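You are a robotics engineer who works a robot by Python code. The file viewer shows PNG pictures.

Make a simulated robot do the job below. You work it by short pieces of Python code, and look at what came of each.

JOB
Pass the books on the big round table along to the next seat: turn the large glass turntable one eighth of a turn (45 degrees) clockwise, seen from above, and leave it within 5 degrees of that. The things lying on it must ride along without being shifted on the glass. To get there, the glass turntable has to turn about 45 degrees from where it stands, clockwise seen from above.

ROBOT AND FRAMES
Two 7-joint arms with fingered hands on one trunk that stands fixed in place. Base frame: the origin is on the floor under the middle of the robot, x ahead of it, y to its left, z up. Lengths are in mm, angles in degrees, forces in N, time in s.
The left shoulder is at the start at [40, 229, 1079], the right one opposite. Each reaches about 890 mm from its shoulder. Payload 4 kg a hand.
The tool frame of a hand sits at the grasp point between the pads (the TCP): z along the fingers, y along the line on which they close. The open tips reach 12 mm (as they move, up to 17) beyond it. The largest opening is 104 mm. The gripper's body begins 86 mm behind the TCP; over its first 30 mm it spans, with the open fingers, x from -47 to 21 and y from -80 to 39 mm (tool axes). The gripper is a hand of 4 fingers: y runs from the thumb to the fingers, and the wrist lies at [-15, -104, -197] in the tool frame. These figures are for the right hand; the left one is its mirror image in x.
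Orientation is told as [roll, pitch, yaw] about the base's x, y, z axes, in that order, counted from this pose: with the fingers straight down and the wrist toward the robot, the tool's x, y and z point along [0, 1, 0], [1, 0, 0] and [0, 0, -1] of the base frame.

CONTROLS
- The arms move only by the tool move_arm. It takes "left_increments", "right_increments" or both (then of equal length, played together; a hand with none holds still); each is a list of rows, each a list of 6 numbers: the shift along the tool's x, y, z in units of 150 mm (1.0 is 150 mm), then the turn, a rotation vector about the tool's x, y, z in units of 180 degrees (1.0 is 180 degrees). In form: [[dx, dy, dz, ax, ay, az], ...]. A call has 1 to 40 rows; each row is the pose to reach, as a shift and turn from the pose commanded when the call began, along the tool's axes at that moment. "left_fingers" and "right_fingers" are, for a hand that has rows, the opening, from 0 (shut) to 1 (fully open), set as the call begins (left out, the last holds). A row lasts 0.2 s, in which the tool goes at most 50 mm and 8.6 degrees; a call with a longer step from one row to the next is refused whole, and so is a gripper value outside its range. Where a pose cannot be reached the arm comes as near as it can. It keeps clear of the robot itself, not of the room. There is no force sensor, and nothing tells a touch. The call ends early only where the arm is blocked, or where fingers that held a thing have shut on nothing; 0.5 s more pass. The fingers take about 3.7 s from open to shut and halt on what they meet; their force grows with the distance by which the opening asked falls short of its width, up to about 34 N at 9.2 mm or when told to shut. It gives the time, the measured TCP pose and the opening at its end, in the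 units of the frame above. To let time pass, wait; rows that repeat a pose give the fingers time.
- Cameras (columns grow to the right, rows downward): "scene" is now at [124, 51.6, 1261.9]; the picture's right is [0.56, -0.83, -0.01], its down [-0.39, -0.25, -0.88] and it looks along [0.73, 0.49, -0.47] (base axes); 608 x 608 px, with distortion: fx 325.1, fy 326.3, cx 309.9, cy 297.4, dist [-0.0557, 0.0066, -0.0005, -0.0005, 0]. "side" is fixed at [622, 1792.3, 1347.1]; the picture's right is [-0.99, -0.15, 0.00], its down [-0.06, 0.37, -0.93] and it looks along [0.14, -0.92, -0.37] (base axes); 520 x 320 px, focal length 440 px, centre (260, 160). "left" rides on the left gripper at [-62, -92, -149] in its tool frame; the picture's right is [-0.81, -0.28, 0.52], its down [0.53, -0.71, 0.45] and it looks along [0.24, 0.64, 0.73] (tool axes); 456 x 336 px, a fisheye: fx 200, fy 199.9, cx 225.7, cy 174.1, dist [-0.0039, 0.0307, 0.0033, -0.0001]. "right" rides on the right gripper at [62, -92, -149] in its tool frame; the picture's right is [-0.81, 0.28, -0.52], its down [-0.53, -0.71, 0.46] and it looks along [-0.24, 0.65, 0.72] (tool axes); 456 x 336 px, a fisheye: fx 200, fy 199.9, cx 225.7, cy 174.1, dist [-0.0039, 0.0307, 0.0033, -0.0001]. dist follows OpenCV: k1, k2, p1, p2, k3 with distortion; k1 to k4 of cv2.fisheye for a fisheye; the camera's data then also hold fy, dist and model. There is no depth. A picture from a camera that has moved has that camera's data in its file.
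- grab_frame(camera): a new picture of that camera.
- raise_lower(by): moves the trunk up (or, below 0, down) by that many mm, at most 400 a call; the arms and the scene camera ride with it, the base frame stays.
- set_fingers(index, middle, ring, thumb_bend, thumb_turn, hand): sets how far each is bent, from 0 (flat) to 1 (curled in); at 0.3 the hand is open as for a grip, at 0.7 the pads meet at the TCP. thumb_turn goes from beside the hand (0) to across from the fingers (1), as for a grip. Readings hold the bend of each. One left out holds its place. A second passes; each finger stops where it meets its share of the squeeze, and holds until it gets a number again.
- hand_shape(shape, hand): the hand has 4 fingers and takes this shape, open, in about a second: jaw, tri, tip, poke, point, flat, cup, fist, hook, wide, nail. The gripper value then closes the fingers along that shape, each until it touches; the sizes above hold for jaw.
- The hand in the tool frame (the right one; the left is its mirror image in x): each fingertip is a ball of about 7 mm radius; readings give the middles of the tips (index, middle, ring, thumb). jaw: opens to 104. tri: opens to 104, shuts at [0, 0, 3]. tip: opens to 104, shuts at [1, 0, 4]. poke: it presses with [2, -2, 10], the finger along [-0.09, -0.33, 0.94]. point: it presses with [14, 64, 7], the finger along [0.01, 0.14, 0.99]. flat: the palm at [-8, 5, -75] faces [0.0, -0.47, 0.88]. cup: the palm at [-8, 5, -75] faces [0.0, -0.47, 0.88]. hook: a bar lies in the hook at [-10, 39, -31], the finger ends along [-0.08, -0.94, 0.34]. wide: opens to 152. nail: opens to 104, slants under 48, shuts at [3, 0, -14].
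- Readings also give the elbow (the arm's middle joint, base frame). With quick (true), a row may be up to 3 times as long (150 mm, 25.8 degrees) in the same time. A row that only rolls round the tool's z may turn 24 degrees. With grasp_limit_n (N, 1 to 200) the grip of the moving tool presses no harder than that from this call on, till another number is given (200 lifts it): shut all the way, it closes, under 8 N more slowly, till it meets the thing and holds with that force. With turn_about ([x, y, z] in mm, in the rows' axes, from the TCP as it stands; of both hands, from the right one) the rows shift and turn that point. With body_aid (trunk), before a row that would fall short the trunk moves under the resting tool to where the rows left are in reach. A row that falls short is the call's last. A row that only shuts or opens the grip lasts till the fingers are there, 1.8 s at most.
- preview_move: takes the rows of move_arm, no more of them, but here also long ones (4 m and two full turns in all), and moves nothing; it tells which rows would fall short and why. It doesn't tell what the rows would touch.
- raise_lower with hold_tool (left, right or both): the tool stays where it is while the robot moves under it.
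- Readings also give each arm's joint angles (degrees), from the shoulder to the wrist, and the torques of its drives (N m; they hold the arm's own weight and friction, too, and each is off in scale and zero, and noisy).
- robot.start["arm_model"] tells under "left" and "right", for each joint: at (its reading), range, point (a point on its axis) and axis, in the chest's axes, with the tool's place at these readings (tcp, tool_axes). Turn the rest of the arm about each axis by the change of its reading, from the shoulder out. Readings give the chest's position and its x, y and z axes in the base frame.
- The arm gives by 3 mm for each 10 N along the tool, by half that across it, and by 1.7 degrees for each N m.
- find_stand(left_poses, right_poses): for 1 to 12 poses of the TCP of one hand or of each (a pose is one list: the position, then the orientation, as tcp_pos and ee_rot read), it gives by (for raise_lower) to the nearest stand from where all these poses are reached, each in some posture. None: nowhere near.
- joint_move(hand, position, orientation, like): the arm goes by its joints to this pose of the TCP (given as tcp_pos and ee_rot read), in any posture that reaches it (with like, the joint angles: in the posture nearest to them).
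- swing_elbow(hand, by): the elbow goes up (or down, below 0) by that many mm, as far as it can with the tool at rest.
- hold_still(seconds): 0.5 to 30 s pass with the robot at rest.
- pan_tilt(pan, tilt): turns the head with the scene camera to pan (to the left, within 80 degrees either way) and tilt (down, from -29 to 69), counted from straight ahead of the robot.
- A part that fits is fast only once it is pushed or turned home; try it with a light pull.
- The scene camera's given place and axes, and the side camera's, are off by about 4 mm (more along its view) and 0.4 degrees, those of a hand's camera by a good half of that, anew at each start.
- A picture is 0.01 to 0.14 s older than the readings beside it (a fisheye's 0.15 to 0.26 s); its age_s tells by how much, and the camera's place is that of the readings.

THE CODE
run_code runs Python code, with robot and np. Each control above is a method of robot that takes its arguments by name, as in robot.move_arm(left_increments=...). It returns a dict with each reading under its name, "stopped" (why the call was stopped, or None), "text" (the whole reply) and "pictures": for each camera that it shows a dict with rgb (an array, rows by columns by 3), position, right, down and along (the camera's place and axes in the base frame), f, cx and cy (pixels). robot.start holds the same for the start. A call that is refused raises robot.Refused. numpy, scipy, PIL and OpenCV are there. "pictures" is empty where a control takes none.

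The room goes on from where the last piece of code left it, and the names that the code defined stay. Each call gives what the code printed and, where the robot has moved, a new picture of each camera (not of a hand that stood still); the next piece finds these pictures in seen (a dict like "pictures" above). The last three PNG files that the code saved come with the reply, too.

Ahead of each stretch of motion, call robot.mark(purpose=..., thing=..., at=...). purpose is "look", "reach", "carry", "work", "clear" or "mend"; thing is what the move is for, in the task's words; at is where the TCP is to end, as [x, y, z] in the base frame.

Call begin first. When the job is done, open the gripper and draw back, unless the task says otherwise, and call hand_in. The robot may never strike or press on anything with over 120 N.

Request:
begin()

```text
The code runs in /workdir/runs/start0.
clock: 0.0
left_tcp_pos: [461.0, 446.9, 995.2]
left_ee_rot: [0.1, 0.1, 0.0]
left_opening: 104.2
left_shape: jaw
left_bend: [0.3, 0.3, 0.3, 0.3, 0.97]
left_fingertips: [[-6.3, 57.7, 3.1], [11.0, 59.0, 4.0], [25.9, 60.3, -0.6], [-0.5, -59.9, 2.0]]
left_joint angles: [21.2, 81.8, 6.1, 116.9, 78.1, -84.4, 25.7]
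left_joint torques: [7.37, 14.1, 6.25, -1.36, -0.11, 0.63, 0.26]
left_elbow: [84.2, 569.5, 1048.9]
right_tcp_pos: [564.1, 43.6, 933.4]
right_ee_rot: [0.0, -0.1, 0.0]
right_opening: 104.1
right_shape: jaw
right_bend: [0.3, 0.3, 0.3, 0.3, 0.97]
right_fingertips: [[5.9, 57.8, 3.1], [-10.6, 58.3, 3.5], [-27.7, 58.8, 0.2], [0.0, -58.7, 1.4]]
right_joint angles: [104.2, 13.3, -96.9, 97.0, -114.6, 81.2, -93.0]
right_joint torques: [19.32, 0.44, 8.58, -1.83, -0.56, -0.13, 0.03]
right_elbow: [372.3, -277.8, 1158.8]
trunk travel left (down, up): [-284.0, 223.0]
chest position: [15.7, 0.7, 1078.6]
chest axes: [[0.9999, 0.0004, -0.0135], [-0.0004, 1.0, -0.0001], [0.0135, 0.0001, 0.9999]]
head pan, tilt: [33.8, 27.2]
at 0 s; pictures: scene, right, left, side
```

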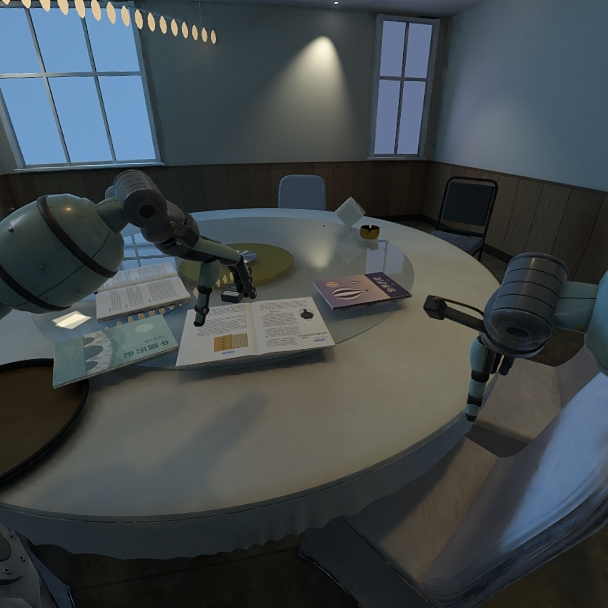

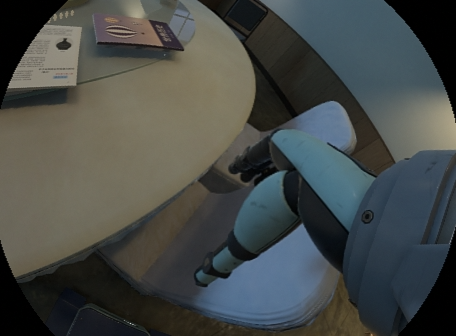

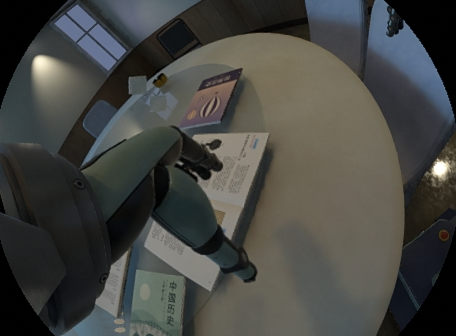

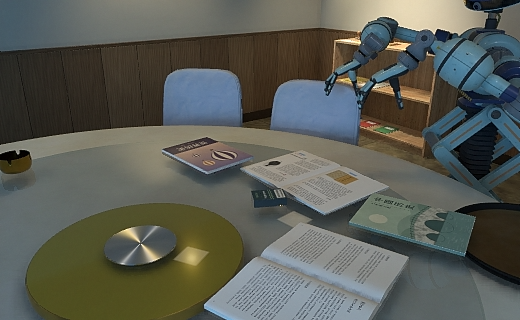

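```python
import cv2, pickle
from PIL import Image
S=robot.start
print(S.keys())
for k,p in S['pictures'].items():
    print(k,{a:(b if a!='rgb' else b.shape) for a,b in p.items()})
P0=S['pictures']
def up(rgb,name,s=2,box=None,gamma=1.0):
    a=rgb
    if box: a=a[box[1]:box[3],box[0]:box[2]]
    a=(255*(a/255.)**gamma).astype(np.uint8)
    a=cv2.resize(a,None,fx=s,fy=s,interpolation=cv2.INTER_CUBIC)
    Image.fromarray(a).save(name)
up(P0['scene']['rgb'],'a.png',3,(0,170,520,470),0.7)
up(P0['side']['rgb'],'b.png',3,None,0.7)
print(S['arm_model'])
```

```text
dict_keys(['stopped', 'text', 'clock', 'left_tcp_pos', 'left_ee_rot', 'left_opening', 'left_shape', 'left_bend', 'left_fingertips', 'left_joint angles', 'left_joint torques', 'left_elbow', 'right_tcp_pos', 'right_ee_rot', 'right_opening', 'right_shape', 'right_bend', 'right_fingertips', 'right_joint angles', 'right_joint torques', 'right_elbow', 'trunk travel left (down, up)', 'chest position', 'chest axes', 'head pan, tilt', 'pictures', 'arm_model'])
scene {'position': array([ 124. ,   51.6, 1261.9]), 'right': array([ 0.5562, -0.831 , -0.0075]), 'down': array([-0.3913, -0.2539, -0.8845]), 'along': array([ 0.7332,  0.4949, -0.4664]), 'f': 325.1, 'cx': 309.9, 'cy': 297.4, 'fy': 326.3, 'dist': array([-0.0557,  0.0066, -0.0005, -0.0005,  0.    ]), 'model': 'radial', 'age_s': 0.046, 'rgb': (608, 608, 3)}
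right {'position': array([ 471.4,  106.3, 1084.1]), 'right': array([ 0.2757, -0.8101,  0.5176]), 'down': array([-0.713 , -0.5334, -0.455 ]), 'along': array([ 0.6446, -0.2436, -0.7247]), 'f': 200.0, 'cx': 225.7, 'cy': 174.1, 'fy': 199.9, 'dist': array([-0.0039,  0.0307,  0.0033, -0.0001]), 'model': 'fisheye', 'age_s': 0.189, 'rgb': (336, 456, 3)}
left {'position': array([ 370.9,  384.2, 1143.3]), 'right': array([-0.2766, -0.8084, -0.5197]), 'down': array([-0.7149,  0.5345, -0.451 ]), 'along': array([ 0.6423,  0.2468, -0.7257]), 'f': 200.0, 'cx': 225.7, 'cy': 174.1, 'fy': 199.9, 'dist': array([-0.0039,  0.0307,  0.0033, -0.0001]), 'model': 'fisheye', 'age_s': 0.205, 'rgb': (336, 456, 3)}
side {'position': array([ 622. , 1792.3, 1347.1]), 'right': array([-0.9882, -0.1533,  0.    ]), 'down': array([-0.0573,  0.3697, -0.9274]), 'along': array([ 0.1421, -0.9164, -0.3741]), 'f': 439.6, 'cx': 260.0, 'cy': 160.0, 'age_s': 0.057, 'rgb': (320, 520, 3)}
{'left': {'at': [21.23, 81.84, 6.11, 116.87, 78.13, -84.4, 25.69], 'range': [[-66.0, 170.0], [-23.0, 147.0], [-147.0, 147.0], [2.0, 144.0], [-164.0, 164.0], [-115.0, 115.0], [-172.0, 172.0]], 'point': [[25.4, 157.9, 0.7], [25.4, 228.8, 0.7], [30.9, 331.2, -12.9], [70.6, 570.3, -30.3], [161.2, 553.6, 21.0], [324.9, 460.5, 123.7], [359.1, 460.6, 80.6]], 'axis': [[0.0, -1.0, -0.0001], [0.9271, 0.0, 0.3747], [-0.0532, -0.9899, 0.1315], [0.4675, -0.141, -0.8727], [-0.7631, 0.434, -0.4789], [-0.3406, -0.8998, -0.2727], [-0.6212, -0.0024, 0.7837]], 'slides': [False, False, False, False, False, False, False], 'tcp': [434.1, 446.1, -71.0], 'tool_axes': [[0.001, 1.0, 0.0038], [0.9997, -0.0011, 0.0244], [0.0244, 0.0038, -0.9997]]}, 'right': {'at': [104.17, 13.32, -96.94, 96.97, -114.62, 81.17, -93.03], 'range': [[-66.0, 170.0], [-23.0, 147.0],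 [-147.0, 147.0], [2.0, 144.0], [-164.0, 164.0], [-115.0, 115.0], [-172.0, 172.0]], 'point': [[25.4, -158.0, 0.7], [25.4, -229.0, 0.7], [122.6, -252.8, 26.6], [357.0, -279.0, 85.4], [400.1, -182.7, 83.9], [429.3, 29.0, 65.1], [463.6, 29.0, 22.0]], 'axis': [[0.0, -1.0, -0.0001], [0.2579, 0.0001, -0.9662], [0.9402, -0.2304, 0.2509], [-0.2291, 0.1176, 0.9663], [0.1362, 0.9868, -0.0878], [-0.7808, 0.0524, -0.6226], [0.6235, 0.0, -0.7818]], 'slides': [False, False, False, False, False, False, False], 'tcp': [539.1, 43.9, -129.3], 'tool_axes': [[-0.0003, 1.0, -0.0002], [0.9996, 0.0003, 0.0274], [0.0274, -0.0002, -0.9996]]}}
at 0 s; pictures: a.png, b.png
```

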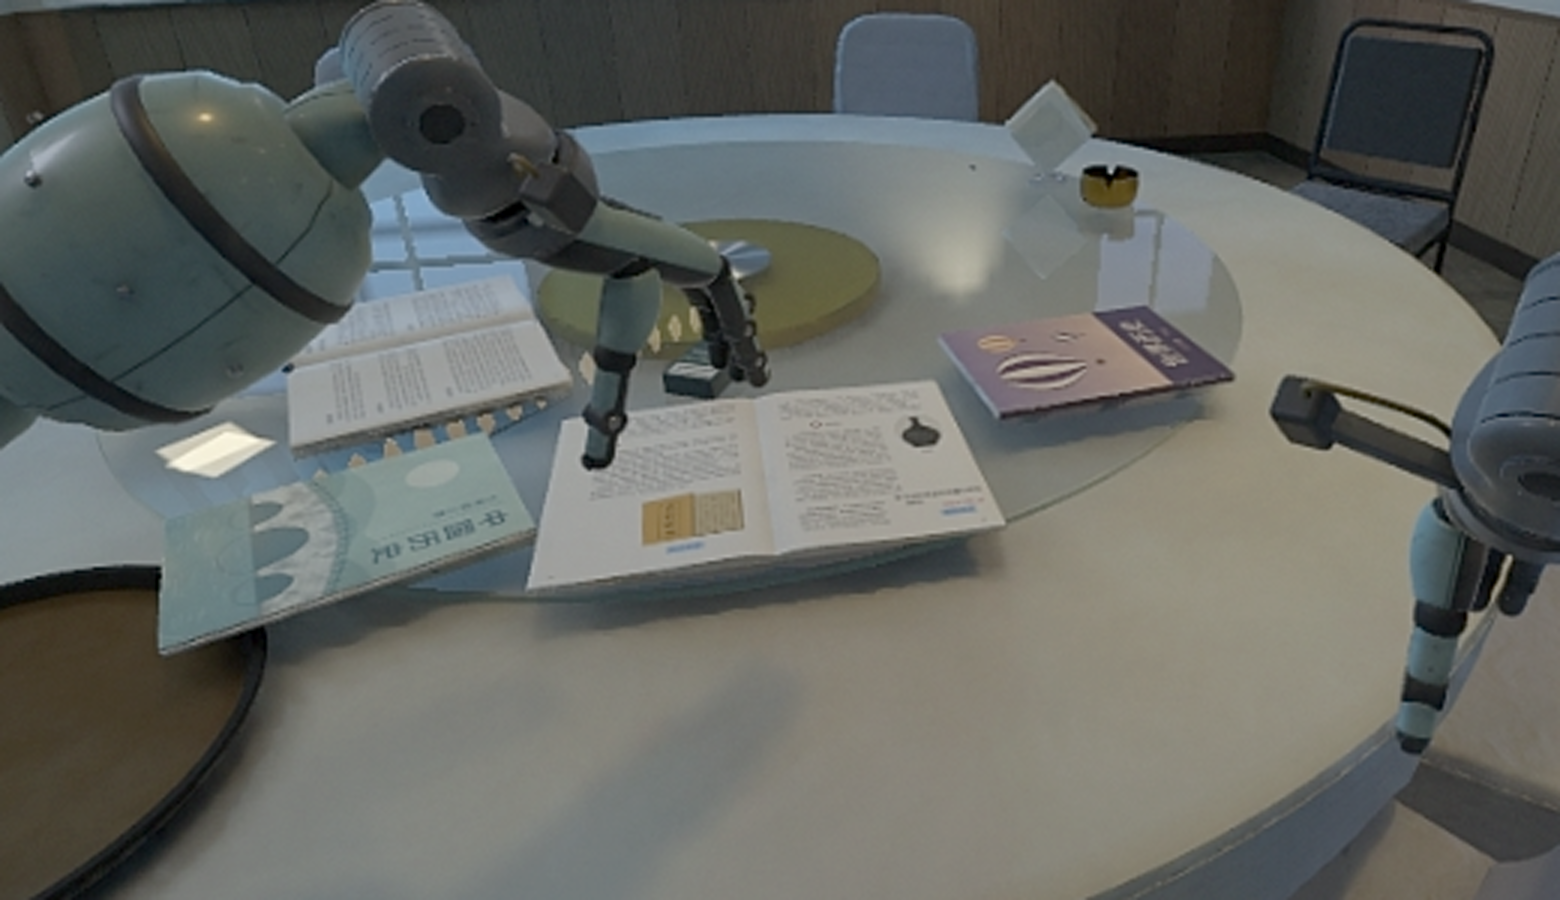

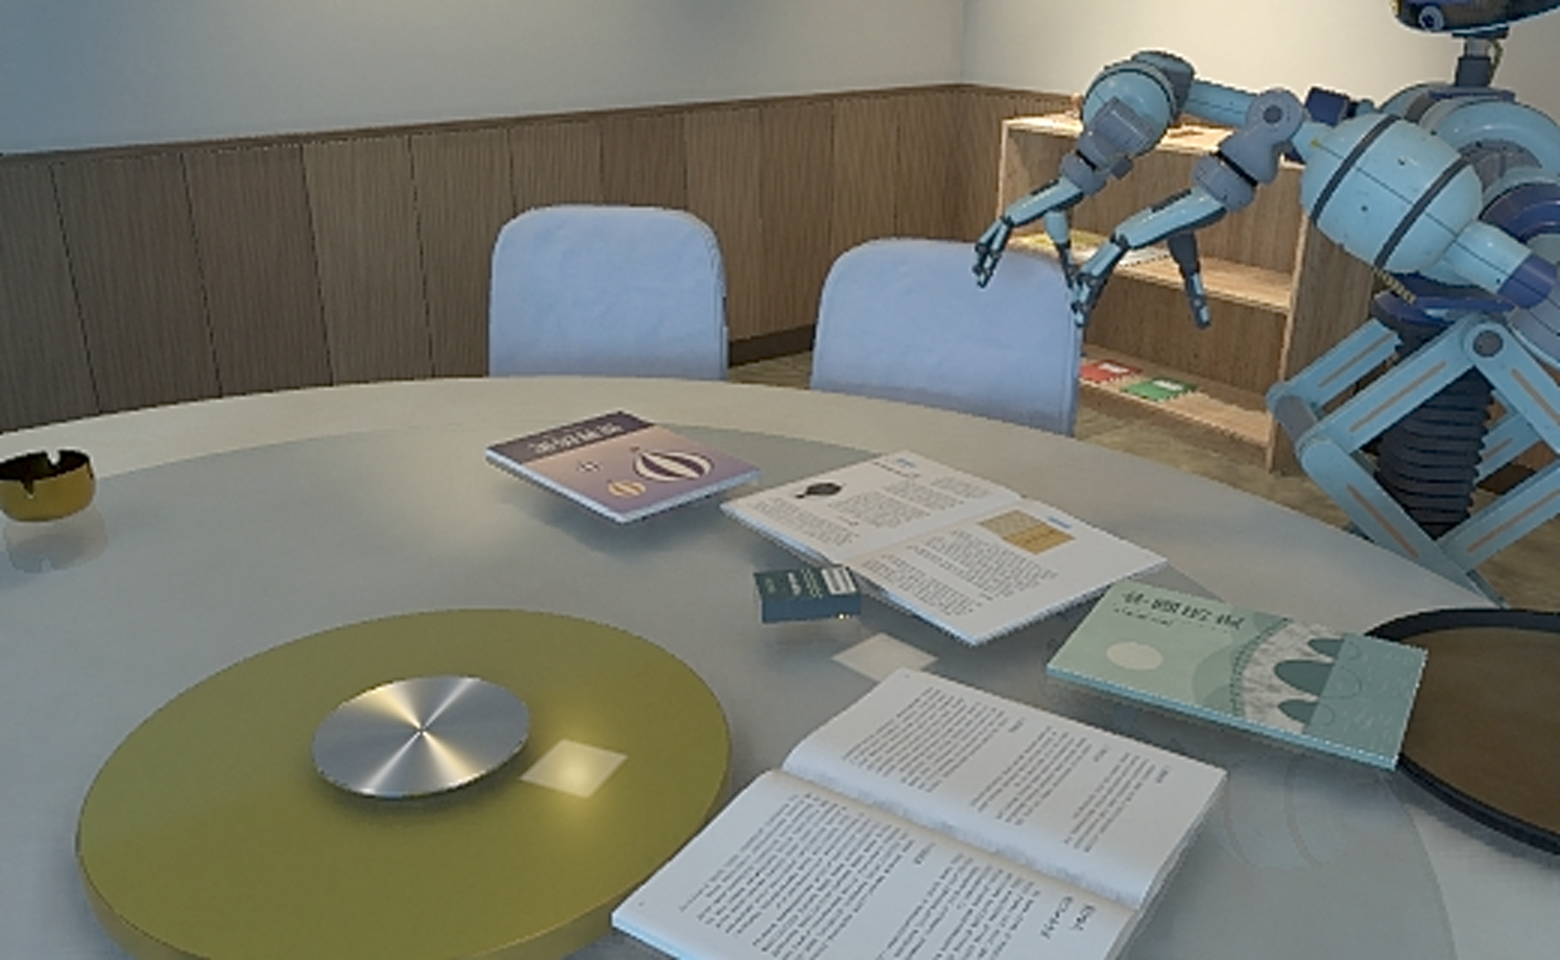

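```python
def ray(p,uv):
    uv=np.array(uv,float).reshape(-1,1,2)
    K=np.array([[p['f'],0,p['cx']],[0,p.get('fy',p['f']),p['cy']],[0,0,1]])
    m=p.get('model')
    if m=='fisheye': n=cv2.fisheye.undistortPoints(uv,K,np.array(p['dist'],float))
    elif m=='radial': n=cv2.undistortPoints(uv,K,np.array(p['dist'],float))
    else: n=cv2.undistortPoints(uv,K,None)
    n=n.reshape(-1,2)
    d=n[:,:1]*p['right']+n[:,1:]*p['down']+p['along']
    return d/np.linalg.norm(d,axis=1,keepdims=True)
def proj(p,X):
    X=np.array(X,float).reshape(-1,3)-p['position']
    c=np.stack([X@p['right'],X@p['down'],X@p['along']],1)
    K=np.array([[p['f'],0,p['cx']],[0,p.get('fy',p['f']),p['cy']],[0,0,1]])
    m=p.get('model')
    if m=='fisheye':
        r=np.hypot(c[:,0],c[:,1]); th=np.arctan2(r,c[:,2]); k=p['dist']
        td=th*(1+k[0]*th**2+k[1]*th**4+k[2]*th**6+k[3]*th**8)
        n=c[:,:2]*(td/np.maximum(r,1e-9))[:,None]
    else:
        n=c[:,:2]/np.maximum(c[:,2:],1e-3)
        if m=='radial':
            k1,k2,p1,p2,k3=p['dist']; x,y=n.T; r2=x*x+y*y
            g=1+k1*r2+k2*r2**2+k3*r2**3
            n=np.stack([x*g+2*p1*x*y+p2*(r2+2*x*x),y*g+p1*(r2+2*y*y)+2*p2*x*y],1)
    return n*[K[0,0],K[1,1]]+[K[0,2],K[1,2]]
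def tri(obs):
    A=np.zeros((3,3));b=np.zeros(3);L=[]
    for p,uv in obs:
        d=ray(p,uv)[0];M=np.eye(3)-np.outer(d,d);A+=M;b+=M@p['position'];L.append((M,p['position']))
    X=np.linalg.solve(A,b)
    return X,[np.linalg.norm(M@(X-o)) for M,o in L]
def onz(p,uv,z):
    d=ray(p,uv);t=(z-p['position'][2])/d[:,2]
    return p['position']+d*t[:,None]
sc=lambda u,v:((u+.5)/3-.5,(v+.5)/3-.5+170)
sd=lambda u,v:((u+.5)/3-.5,(v+.5)/3-.5)
np.set_printoptions(precision=1,suppress=True)
pairs={'open NL':((527,588),(1168,561)),'open NR':((1005,523),(907,450)),'open FR':((936,380),(721,506)),'open FL':((562,421),(975,640)),
'green a':((160,650),(1428,650)),'green b':((165,518),(1396,764)),'green c':((487,432),(1047,668)),
'purple a':((938,335),(620,516)),'purple b':((999,414),(762,472)),'purple c':((1235,375),(620,410)),'purple d':((1146,306),(486,450)),
'ash':((1110,172),(42,462))}
for k,(a,b) in pairs.items():
    print(k,*tri([(P0['scene'],sc(*a)),(P0['side'],sd(*b))]))
up(P0['left']['rgb'],'a.png',3,None,0.7)
up(P0['right']['rgb'],'b.png',3,None,0.7)
```

```text
open NL [425.4 609.1 802.5] [np.float64(6.0547949140366155), np.float64(6.054794914036512)]
open NR [691.5 358.6 803.6] [np.float64(7.761668381338079), np.float64(7.761668381337894)]
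open FR [874.2 546.4 799.5] [np.float64(7.980666382863812), np.float64(7.980666382864033)]
open FL [603.3 797.  801.3] [np.float64(8.562754916332219), np.float64(8.562754916331897)]
green a [233.8 756.8 806.7] [np.float64(4.112039375503128), np.float64(4.1120393755030245)]
green b [303.8 932.6 804.7] [np.float64(4.7051592486782985), np.float64(4.705159248678319)]
green c [545.9 835.3 803. ] [np.float64(6.776756487433507), np.float64(6.776756487433519)]
purple a [966.2 603.2 803.4] [np.float64(10.964030930433468), np.float64(10.964030930433157)]
purple b [845.6 453.8 802.5] [np.float64(9.010725851903002), np.float64(9.010725851902825)]
purple c [1052.4  288.9  805. ] [np.float64(11.943303033031283), np.float64(11.943303033031343)]
purple d [1171.8  439.1  802.5] [np.float64(9.966943895909449), np.float64(9.966943895909477)]
ash [1558.1  665.2  846.6] [np.float64(14.281823413701566), np.float64(14.281823413701693)]
at 0 s; pictures: a.png, b.png
```

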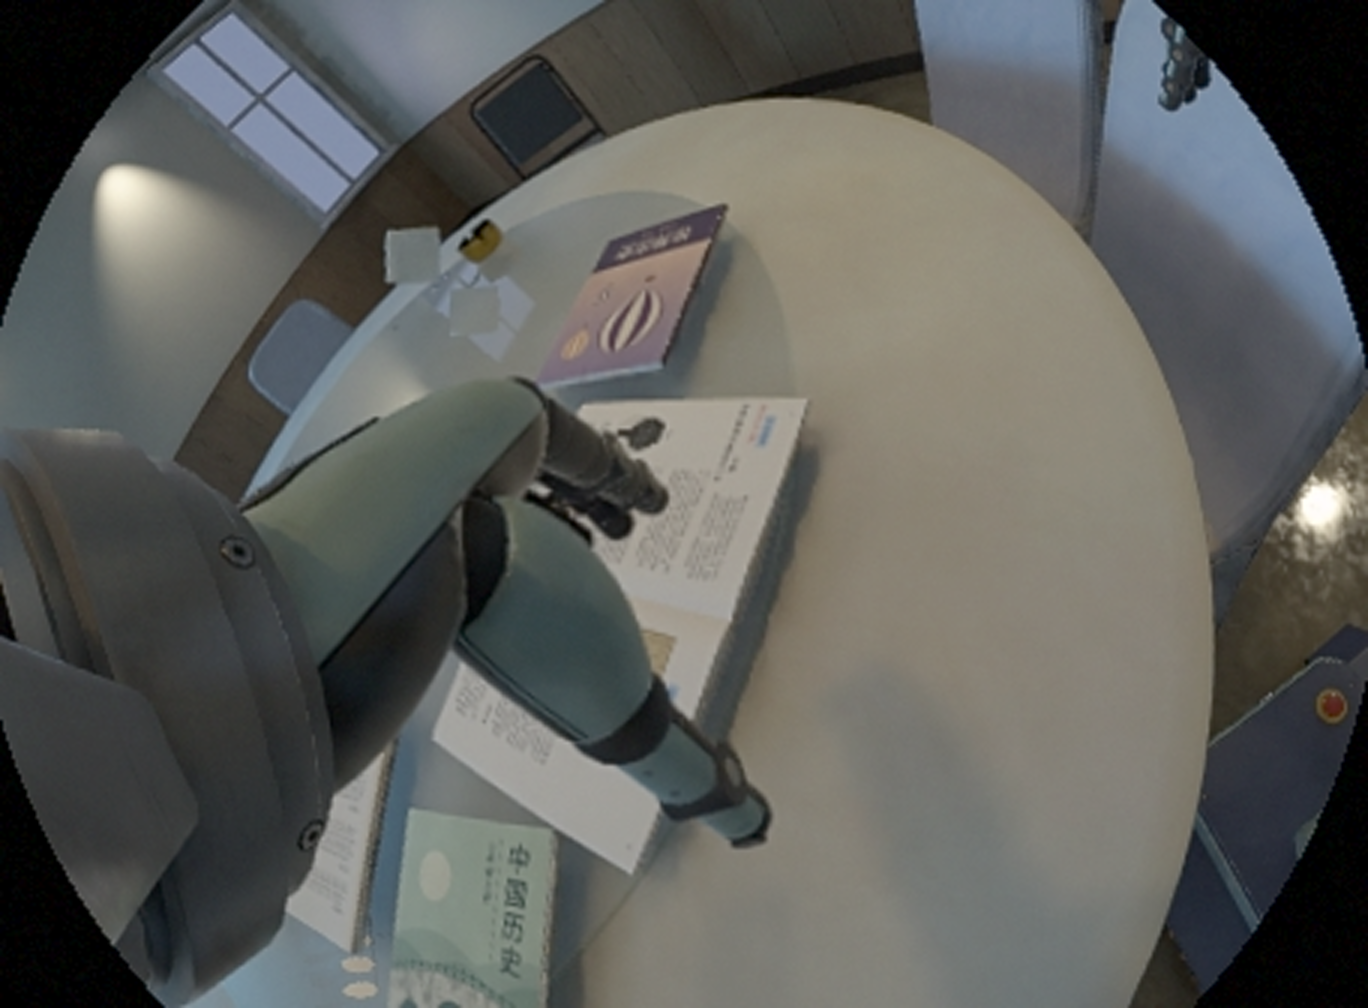

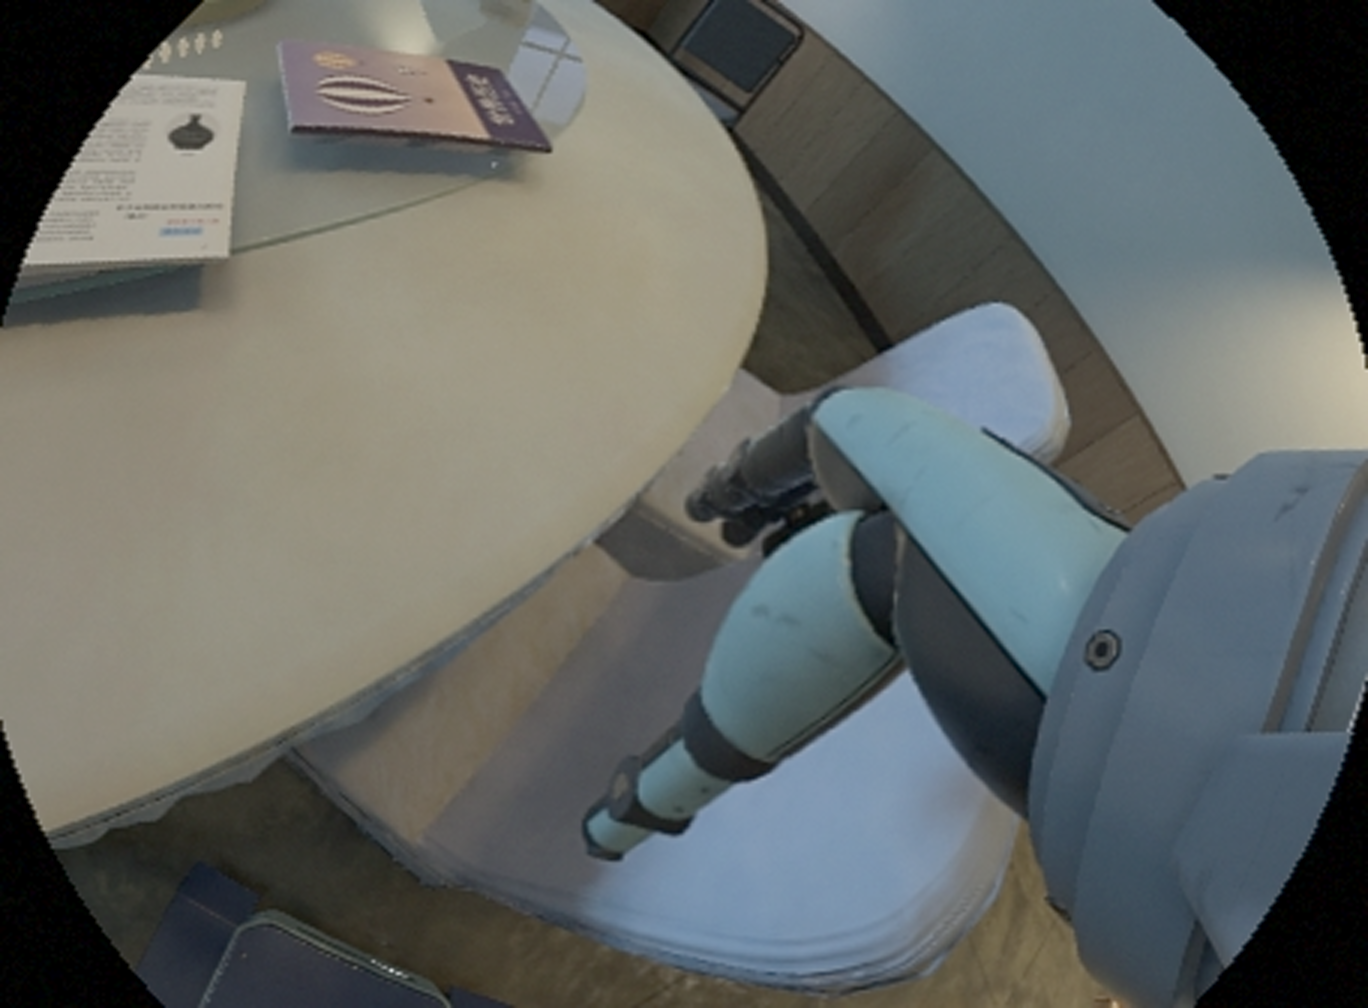

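```python
from scipy.optimize import least_squares
from scipy.spatial.transform import Rotation as Rot
obs={k:{'scene':sc(*a),'side':sd(*b)} for k,(a,b) in pairs.items() if k!='ash'}
Lo={'open NL':(633,874),'open NR':(807,399),'open FR':(581,405),'open FL':(433,738),'green c':(410,810),'purple b':(663,365),'purple c':(727,205),'purple a':(538,381)}
Ro={'open NR':(228,257),'open FR':(246,82),'purple a':(279,41),'purple b':(291,127),'purple c':(551,149),'purple d':(501,69)}
for k,v in Lo.items(): obs[k]['left']=sd(*v)
for k,v in Ro.items(): obs[k]['right']=sd(*v)
cams=['scene','side','left','right']
def adj(p,x):
    q=dict(p);R=Rot.from_rotvec(np.radians(x[3:])).as_matrix()
    B=np.stack([p['right'],p['down'],p['along']],1)
    q['position']=p['position']+B@x[:3]
    B2=B@R
    q['right'],q['down'],q['along']=B2.T
    return q
keys=list(obs)
X0=np.array([tri([(P0[c],uv) for c,uv in obs[k].items()])[0] for k in keys])
sig={'scene':[3,3,5,.35,.35,.35],'side':[3,3,5,.35,.35,.35],'left':[2,2,3,.2,.2,.2],'right':[2,2,3,.2,.2,.2]}
def res(x):
    r=[];C={}
    for i,c in enumerate(cams):
        C[c]=adj(P0[c],x[6*i:6*i+6]);r+=list(x[6*i:6*i+6]/sig[c])
    X=x[24:].reshape(-1,3)
    for k,Xk in zip(keys,X):
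        for c,uv in obs[k].items(): r+=list((proj(C[c],Xk)[0]-uv)/0.5)
    return np.array(r)
s=least_squares(res,np.r_[np.zeros(24),X0.ravel()],loss='soft_l1')
np.set_printoptions(precision=2,suppress=True)
off={c:s.x[6*i:6*i+6] for i,c in enumerate(cams)}
print(off);XP=dict(zip(keys,s.x[24:].reshape(-1,3)))
for k in keys: print(k,XP[k])
print(np.std(s.fun[24:])*.5)
C0={c:adj(P0[c],off[c]) for c in cams}
def top(p,z,x0=0,x1=1900,y0=0,y1=1900,s=2,g=0.7):
    xs=np.arange(x1,x0,-s);ys=np.arange(y1,y0,-s)
    XX,YY=np.meshgrid(xs,ys,indexing='ij')
    uv=proj(p,np.stack([XX.ravel(),YY.ravel(),np.full(XX.size,z)],1)).reshape(*XX.shape,2).astype(np.float32)
    a=cv2.remap(p['rgb'],uv[...,0],uv[...,1],cv2.INTER_CUBIC)
    return (255*(a/255.)**g).astype(np.uint8)
Image.fromarray(np.hstack([top(C0['scene'],792),top(C0['side'],792)])).save('a.png')
up(P0['scene']['rgb'],'b.png',8,(270,240,430,380),0.7)
up(P0['right']['rgb'],'c.png',7,(0,0,220,120),0.7)
```

```text
{'scene': array([ 2.23, -1.59,  3.24,  0.68,  0.3 , -0.03]), 'side': array([ 0.06,  0.34, -0.39, -0.26, -0.15,  0.04]), 'left': array([ 0.72,  1.72, -1.26, -0.05,  0.04, -0.03]), 'right': array([ 0.18, -0.62,  0.07, -0.11,  0.02,  0.08])}
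open NL [435.29 617.42 801.4 ]
open NR [701.85 361.9  802.41]
open FR [883.32 550.81 801.6 ]
open FL [613.06 803.37 803.01]
green a [244.02 768.13 805.82]
green b [314.6  944.39 806.2 ]
green c [555.06 844.35 805.15]
purple a [974.87 603.43 805.57]
purple b [854.08 456.03 803.46]
purple c [1061.42  290.34  804.38]
purple d [1181.45  438.84  805.8 ]
0.3492439484040542
at 0 s; pictures: a.png, b.png, c.png
```

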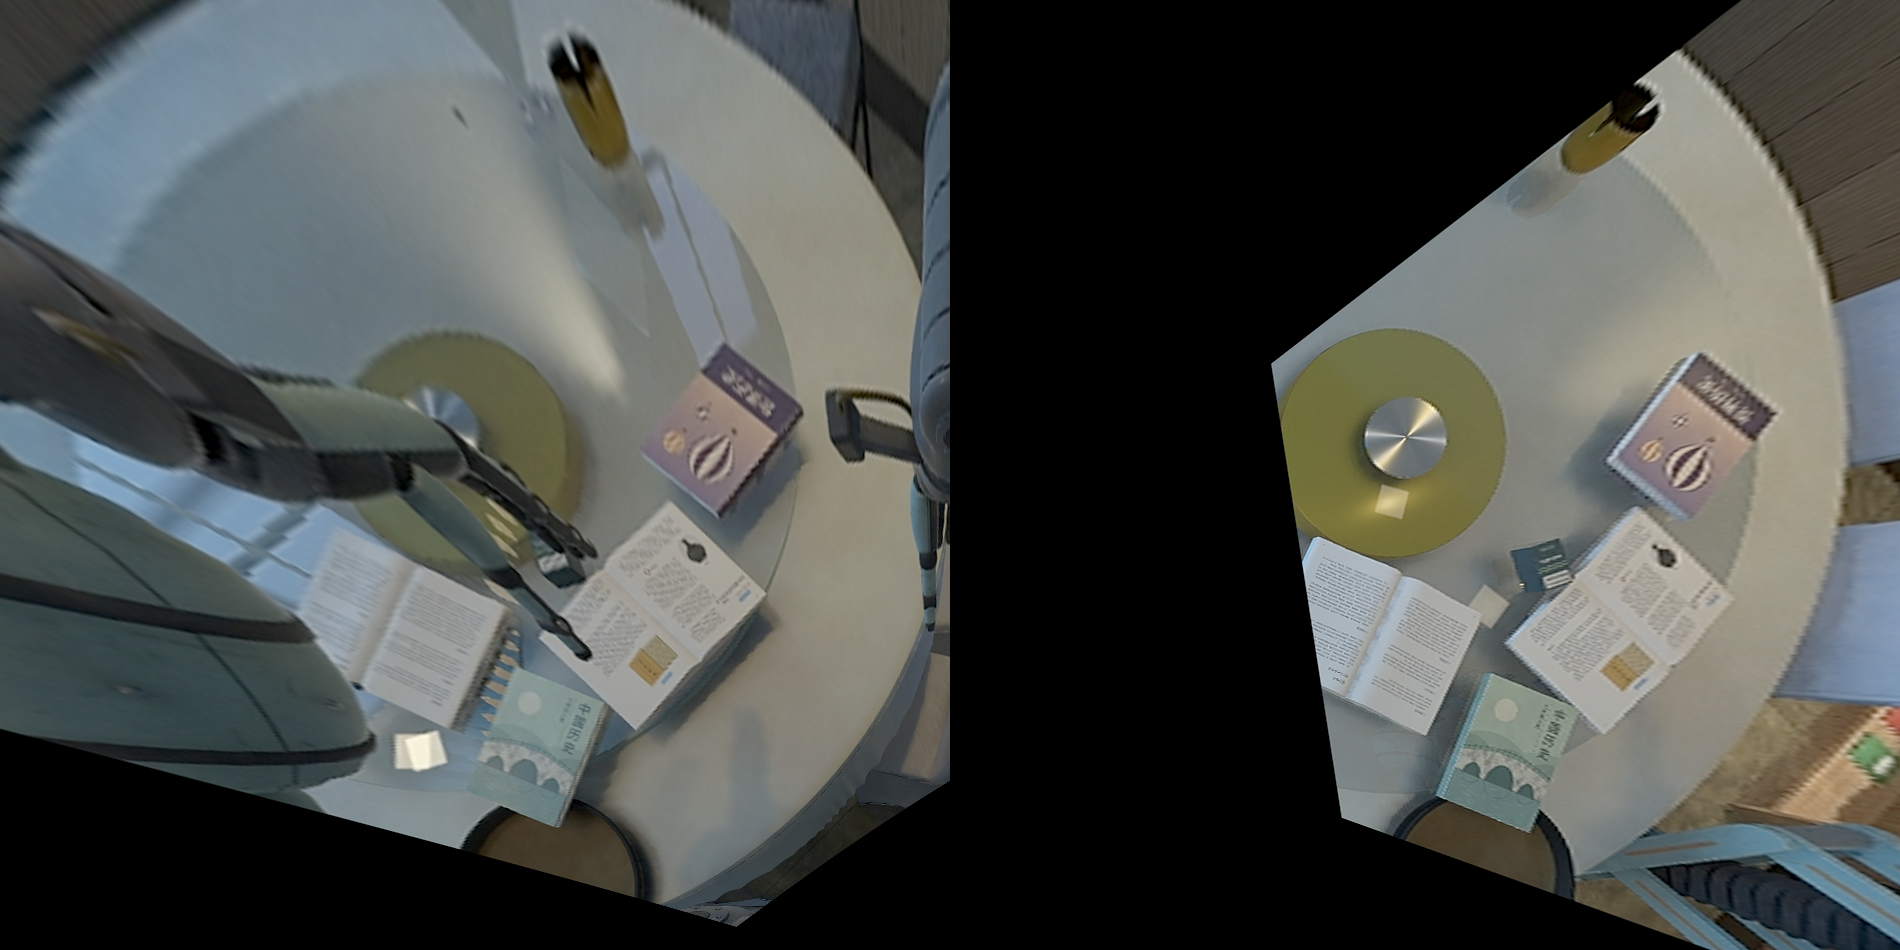

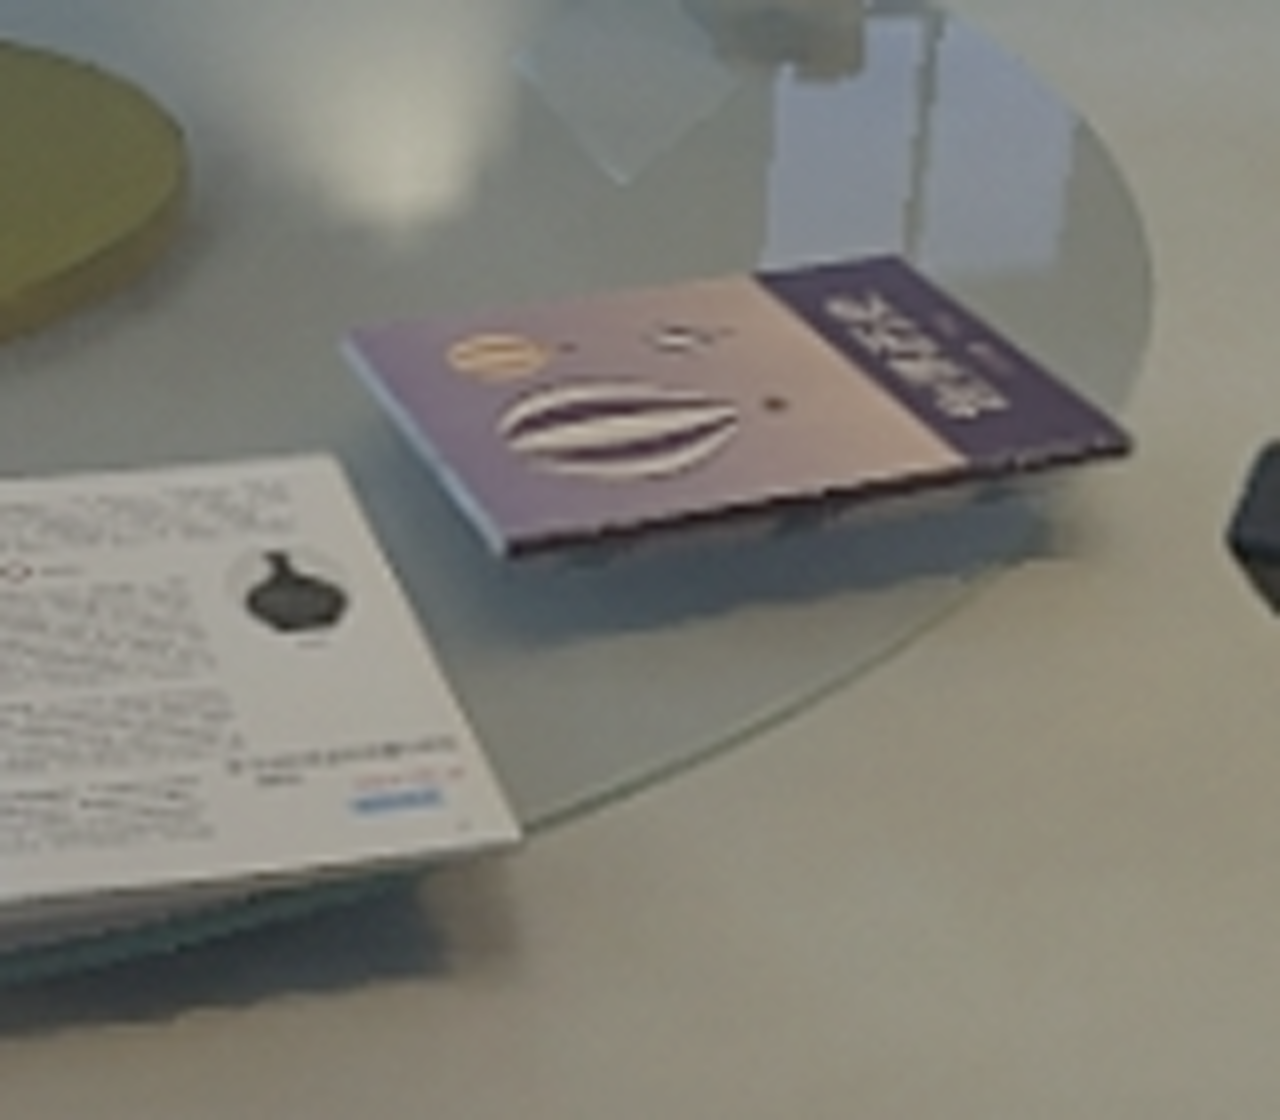

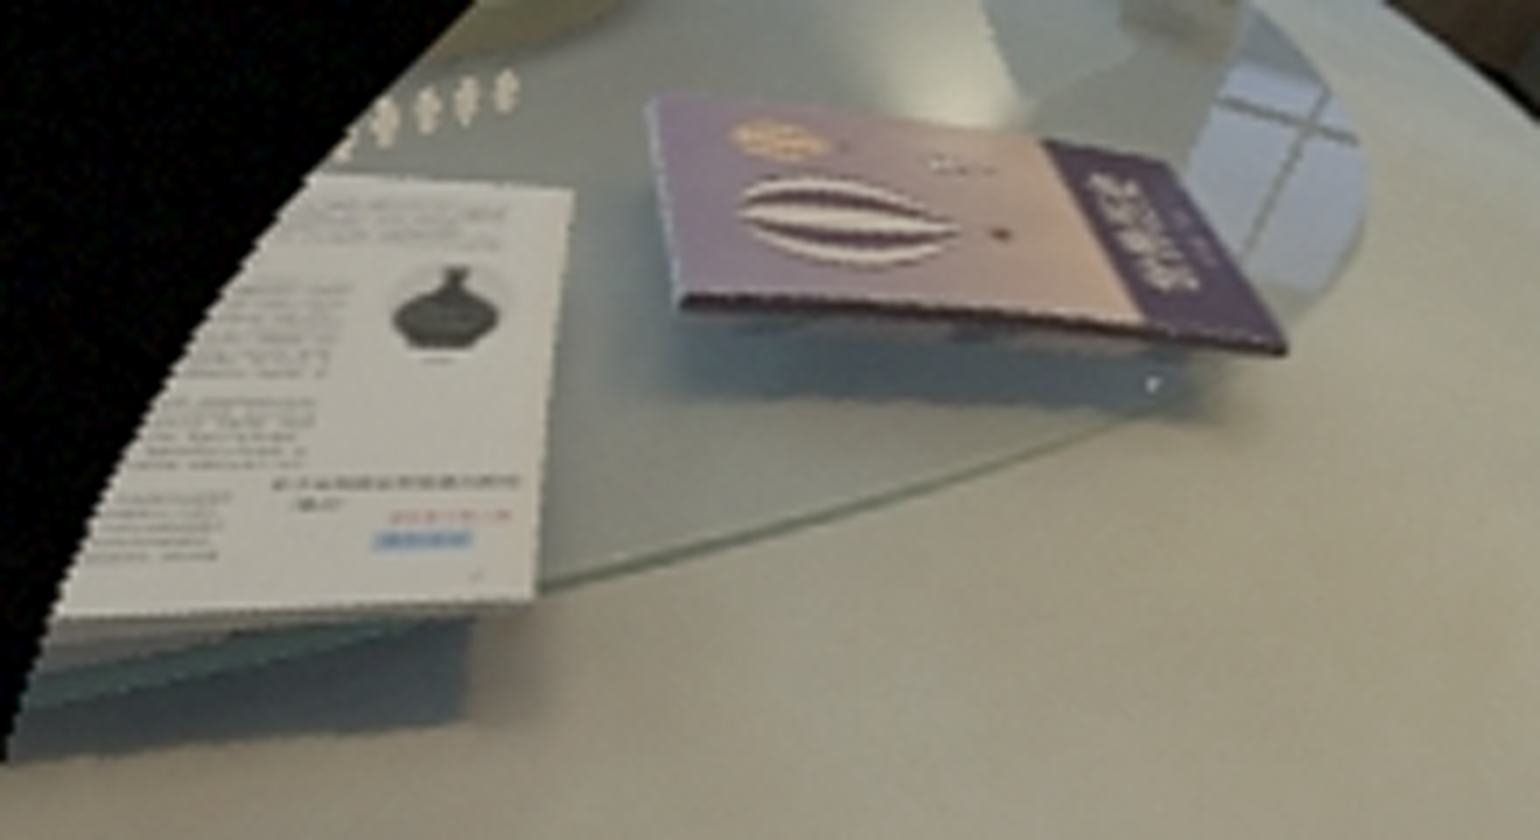

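```python
z8=lambda u,v:((u+.5)/8-.5+270,(v+.5)/8-.5+240)
z7=lambda u,v:((u+.5)/7-.5,(v+.5)/7-.5)
rim={'scene':[z8(*a) for a in [(530,826),(700,752),(850,672),(1000,568),(1152,300),(1130,190),(1060,100),(960,25)]]+[sc(*a) for a in [(700,143),(850,143),(400,591),(130,488),(100,440)]],
'right':[z7(*a) for a in [(545,581),(800,517),(1000,458),(1368,200),(1335,90)]],
'side':[sd(*a) for a in [(200,457),(400,429),(750,432),(1190,580),(1420,840),(1452,940)]],
'left':[sd(*a) for a in [(797,380),(780,300),(640,190),(560,203),(610,915)]]}
def rr(x):
    th=np.linspace(0,2*np.pi,7200);Pn=np.stack([x[0]+x[3]*np.cos(th),x[1]+x[3]*np.sin(th),np.full_like(th,x[2])],1)
    r=[]
    for c,pts in rim.items():
        for uv in pts:
            X=onz(C0[c],uv,x[2])[0];d=X[:2]-x[:2];n=np.linalg.norm(d);a=np.arctan2(d[1],d[0])
            q=proj(C0[c],[[x[0]+x[3]*np.cos(a+e),x[1]+x[3]*np.sin(a+e),x[2]] for e in (0,.002)])
            t=q[1]-q[0];t/=np.linalg.norm(t);e=np.array(uv)-q[0]
            r.append(t[0]*e[1]-t[1]*e[0])
    return np.array(r)
s=least_squares(rr,[1030,1000,795,700],loss='soft_l1');print(s.x,s.fun)
for z in (795,800,805): print(onz(C0['side'],sd(421,731),z))
rim_g=rim
rim={'scene':[sc(*a) for a in [(700,117),(1000,123),(1300,197),(1480,320),(1300,782),(1120,882)]]+[(60,513),(200,516),(330,480)],
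'right':[sd(*a) for a in [(766,250),(700,95),(660,470),(400,675),(100,815)]],
'side':[sd(*a) for a in [(100,415),(400,379),(770,382),(1150,455),(1400,545)]],
'left':[sd(*a) for a in [(800,98),(1000,165),(1170,400),(1213,620),(1150,980)]]}
s=least_squares(rr,[1030,1000,760,1000],loss='soft_l1');print(s.x,s.fun)
up(P0['scene']['rgb'],'b.png',6,(0,300,200,500),0.6)
up(P0['side']['rgb'],'c.png',7,(340,180,520,320),0.6)
```

```text
[1019.68 1003.43  796.    702.83] [ 0.8   0.38  0.25  0.47 -0.55 -0.23 -0.34 -0.25  1.31  0.64  0.85 -0.92
 -0.32 -0.12 -0.19 -0.36 -0.3   0.34  0.56  0.15  0.02 -0.44  0.17  0.43
  0.38 -0.43 -0.04  0.77 -0.33]
[[1024.1   993.92  795.  ]]
[[1020.46 1001.16  800.  ]]
[[1016.82 1008.39  805.  ]]
[1058.5  1069.58  758.38 1073.86] [ 0.92  1.15 -0.06 -0.84 -0.38  0.07 -1.6   4.4  -0.71 -0.18  0.03  0.86
  2.99  0.95  0.36  0.36  0.37 -0.22  0.94 -0.39 -1.26 -2.27 -2.15  0.19]
at 0 s; pictures: b.png, c.png
```

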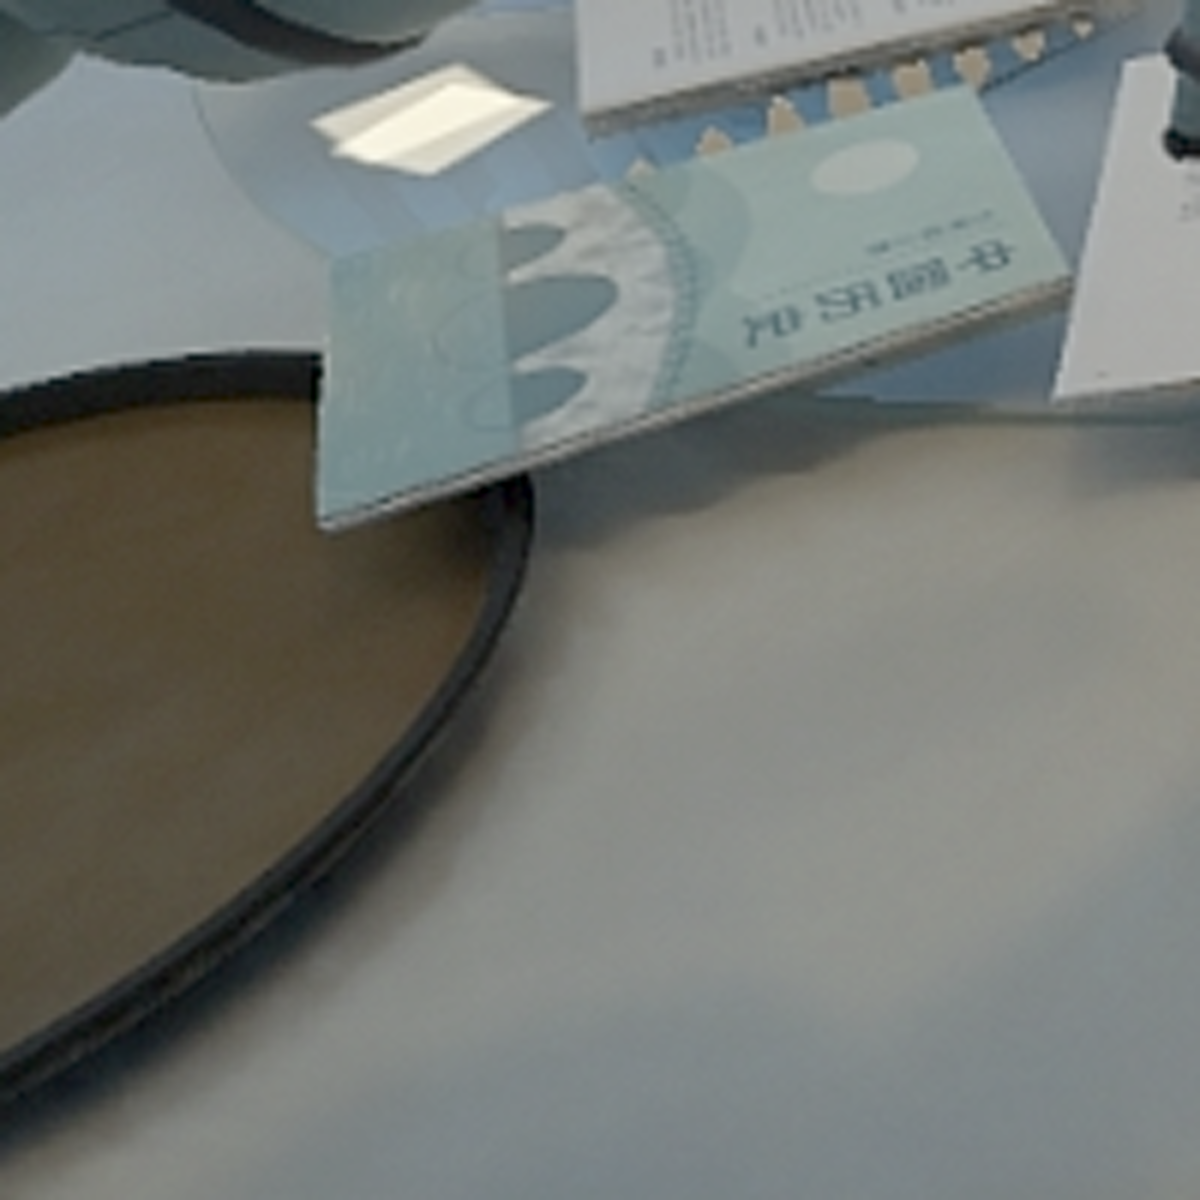

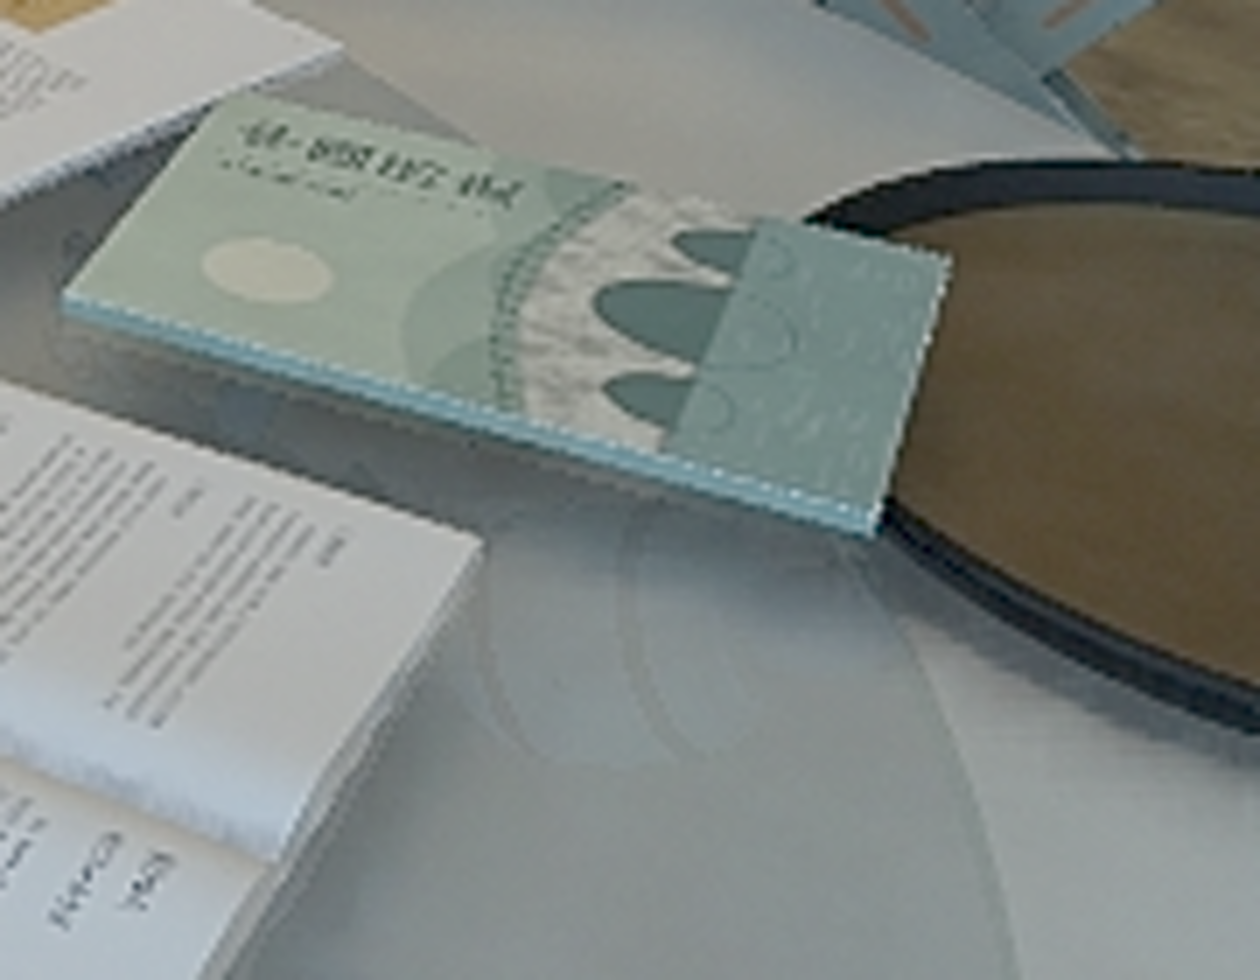

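```python
CEN=np.array([1020.,1003.]);ZG=796.
R0=np.array([[0,1,0],[1,0,0],[0,0,-1.]]).T
def RM(e): return Rot.from_euler('xyz',e,degrees=True).as_matrix()@R0
def EU(R): return Rot.from_matrix(R@R0.T).as_euler('xyz',degrees=True)
def rows(p0,Ra,poses):
    return [list(Ra.T@(p-p0)/150)+list(Rot.from_matrix(Ra.T@R).as_rotvec(degrees=True)/180) for p,R in poses]
TIP=np.array([2.3,58.4,3.5]);RC=653.;TH0=-107.4
def pose(a,z,yaw0=30,pitch=-15,roll=0):
    th=np.radians(TH0-a);R=RM([roll,pitch,yaw0-a])
    return np.r_[CEN+RC*np.array([np.cos(th),np.sin(th)]),z+7]-R@TIP,R
p0=np.array(S['left_tcp_pos']);Ra=RM(S['left_ee_rot'])
for yaw0,pitch in ((30,-15),(38,-15),(30,-8)):
    ps=[pose(0,ZG+40,yaw0,pitch)]+[pose(a,ZG-4,yaw0,pitch) for a in np.linspace(0,48,9)]
    r=robot.preview_move(left_increments=rows(p0,Ra,ps));print(yaw0,pitch,r['text'])
robot.mark(purpose='look',thing='room that the books on the glass turntable will sweep',at=list(map(float,p0)))
r=robot.pan_tilt(pan=58,tilt=29);print(r['text'])
```

```text
30 -15 every row is in reach
left fingertips at the last pose, as now bent (base frame): [[424.0, 723.0, 799.0], [430.0, 739.0, 798.0], [435.0, 754.0, 803.0], [318.0, 764.0, 769.0]]
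38 -15 every row is in reach
left fingertips at the last pose, as now bent (base frame): [[425.0, 723.0, 799.0], [429.0, 739.0, 798.0], [432.0, 755.0, 803.0], [315.0, 748.0, 769.0]]
30 -8 every row is in reach
left fingertips at the last pose, as now bent (base frame): [[424.0, 723.0, 799.0], [430.0, 739.0, 798.0], [436.0, 754.0, 802.0], [316.0, 765.0, 783.0]]
clock: 1.3
left_tcp_pos: [460.8, 446.8, 995.5]
left_ee_rot: [0.3, 0.3, -0.2]
left_opening: 104.2
left_shape: jaw
left_bend: [0.3, 0.3, 0.3, 0.3, 0.97]
left_fingertips: [[-6.3, 57.7, 3.1], [11.0, 59.0, 4.0], [25.9, 60.3, -0.6], [-0.5, -59.9, 2.0]]
left_joint angles: [24.2, 77.9, 6.0, 116.8, 75.9, -88.7, 24.6]
left_joint torques: [7.39, 13.81, 5.77, -0.79, -0.16, 0.63, 0.23]
left_elbow: [96.2, 564.7, 1029.8]
right_tcp_pos: [564.3, 42.7, 933.7]
right_ee_rot: [0.0, -0.1, 0.0]
right_opening: 104.1
right_shape: jaw
right_bend: [0.3, 0.3, 0.3, 0.3, 0.97]
right_fingertips: [[5.9, 57.8, 3.1], [-10.6, 58.3, 3.5], [-27.7, 58.8, 0.2], [0.0, -58.7, 1.4]]
right_joint angles: [104.2, 13.5, -96.9, 97.1, -114.6, 81.2, -93.1]
right_joint torques: [19.72, -0.08, 8.54, -1.6, -0.57, -0.06, 0.03]
right_elbow: [374.1, -281.8, 1161.2]
trunk travel left (down, up): [-284.0, 223.0]
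chest position: [15.5, 0.6, 1078.5]
chest axes: [[0.9999, 0.0004, -0.0133], [-0.0004, 1.0, 0.0], [0.0133, 0.0, 0.9999]]
head pan, tilt: [58.1, 29.1]
at 1 s; pictures: scene, side
```

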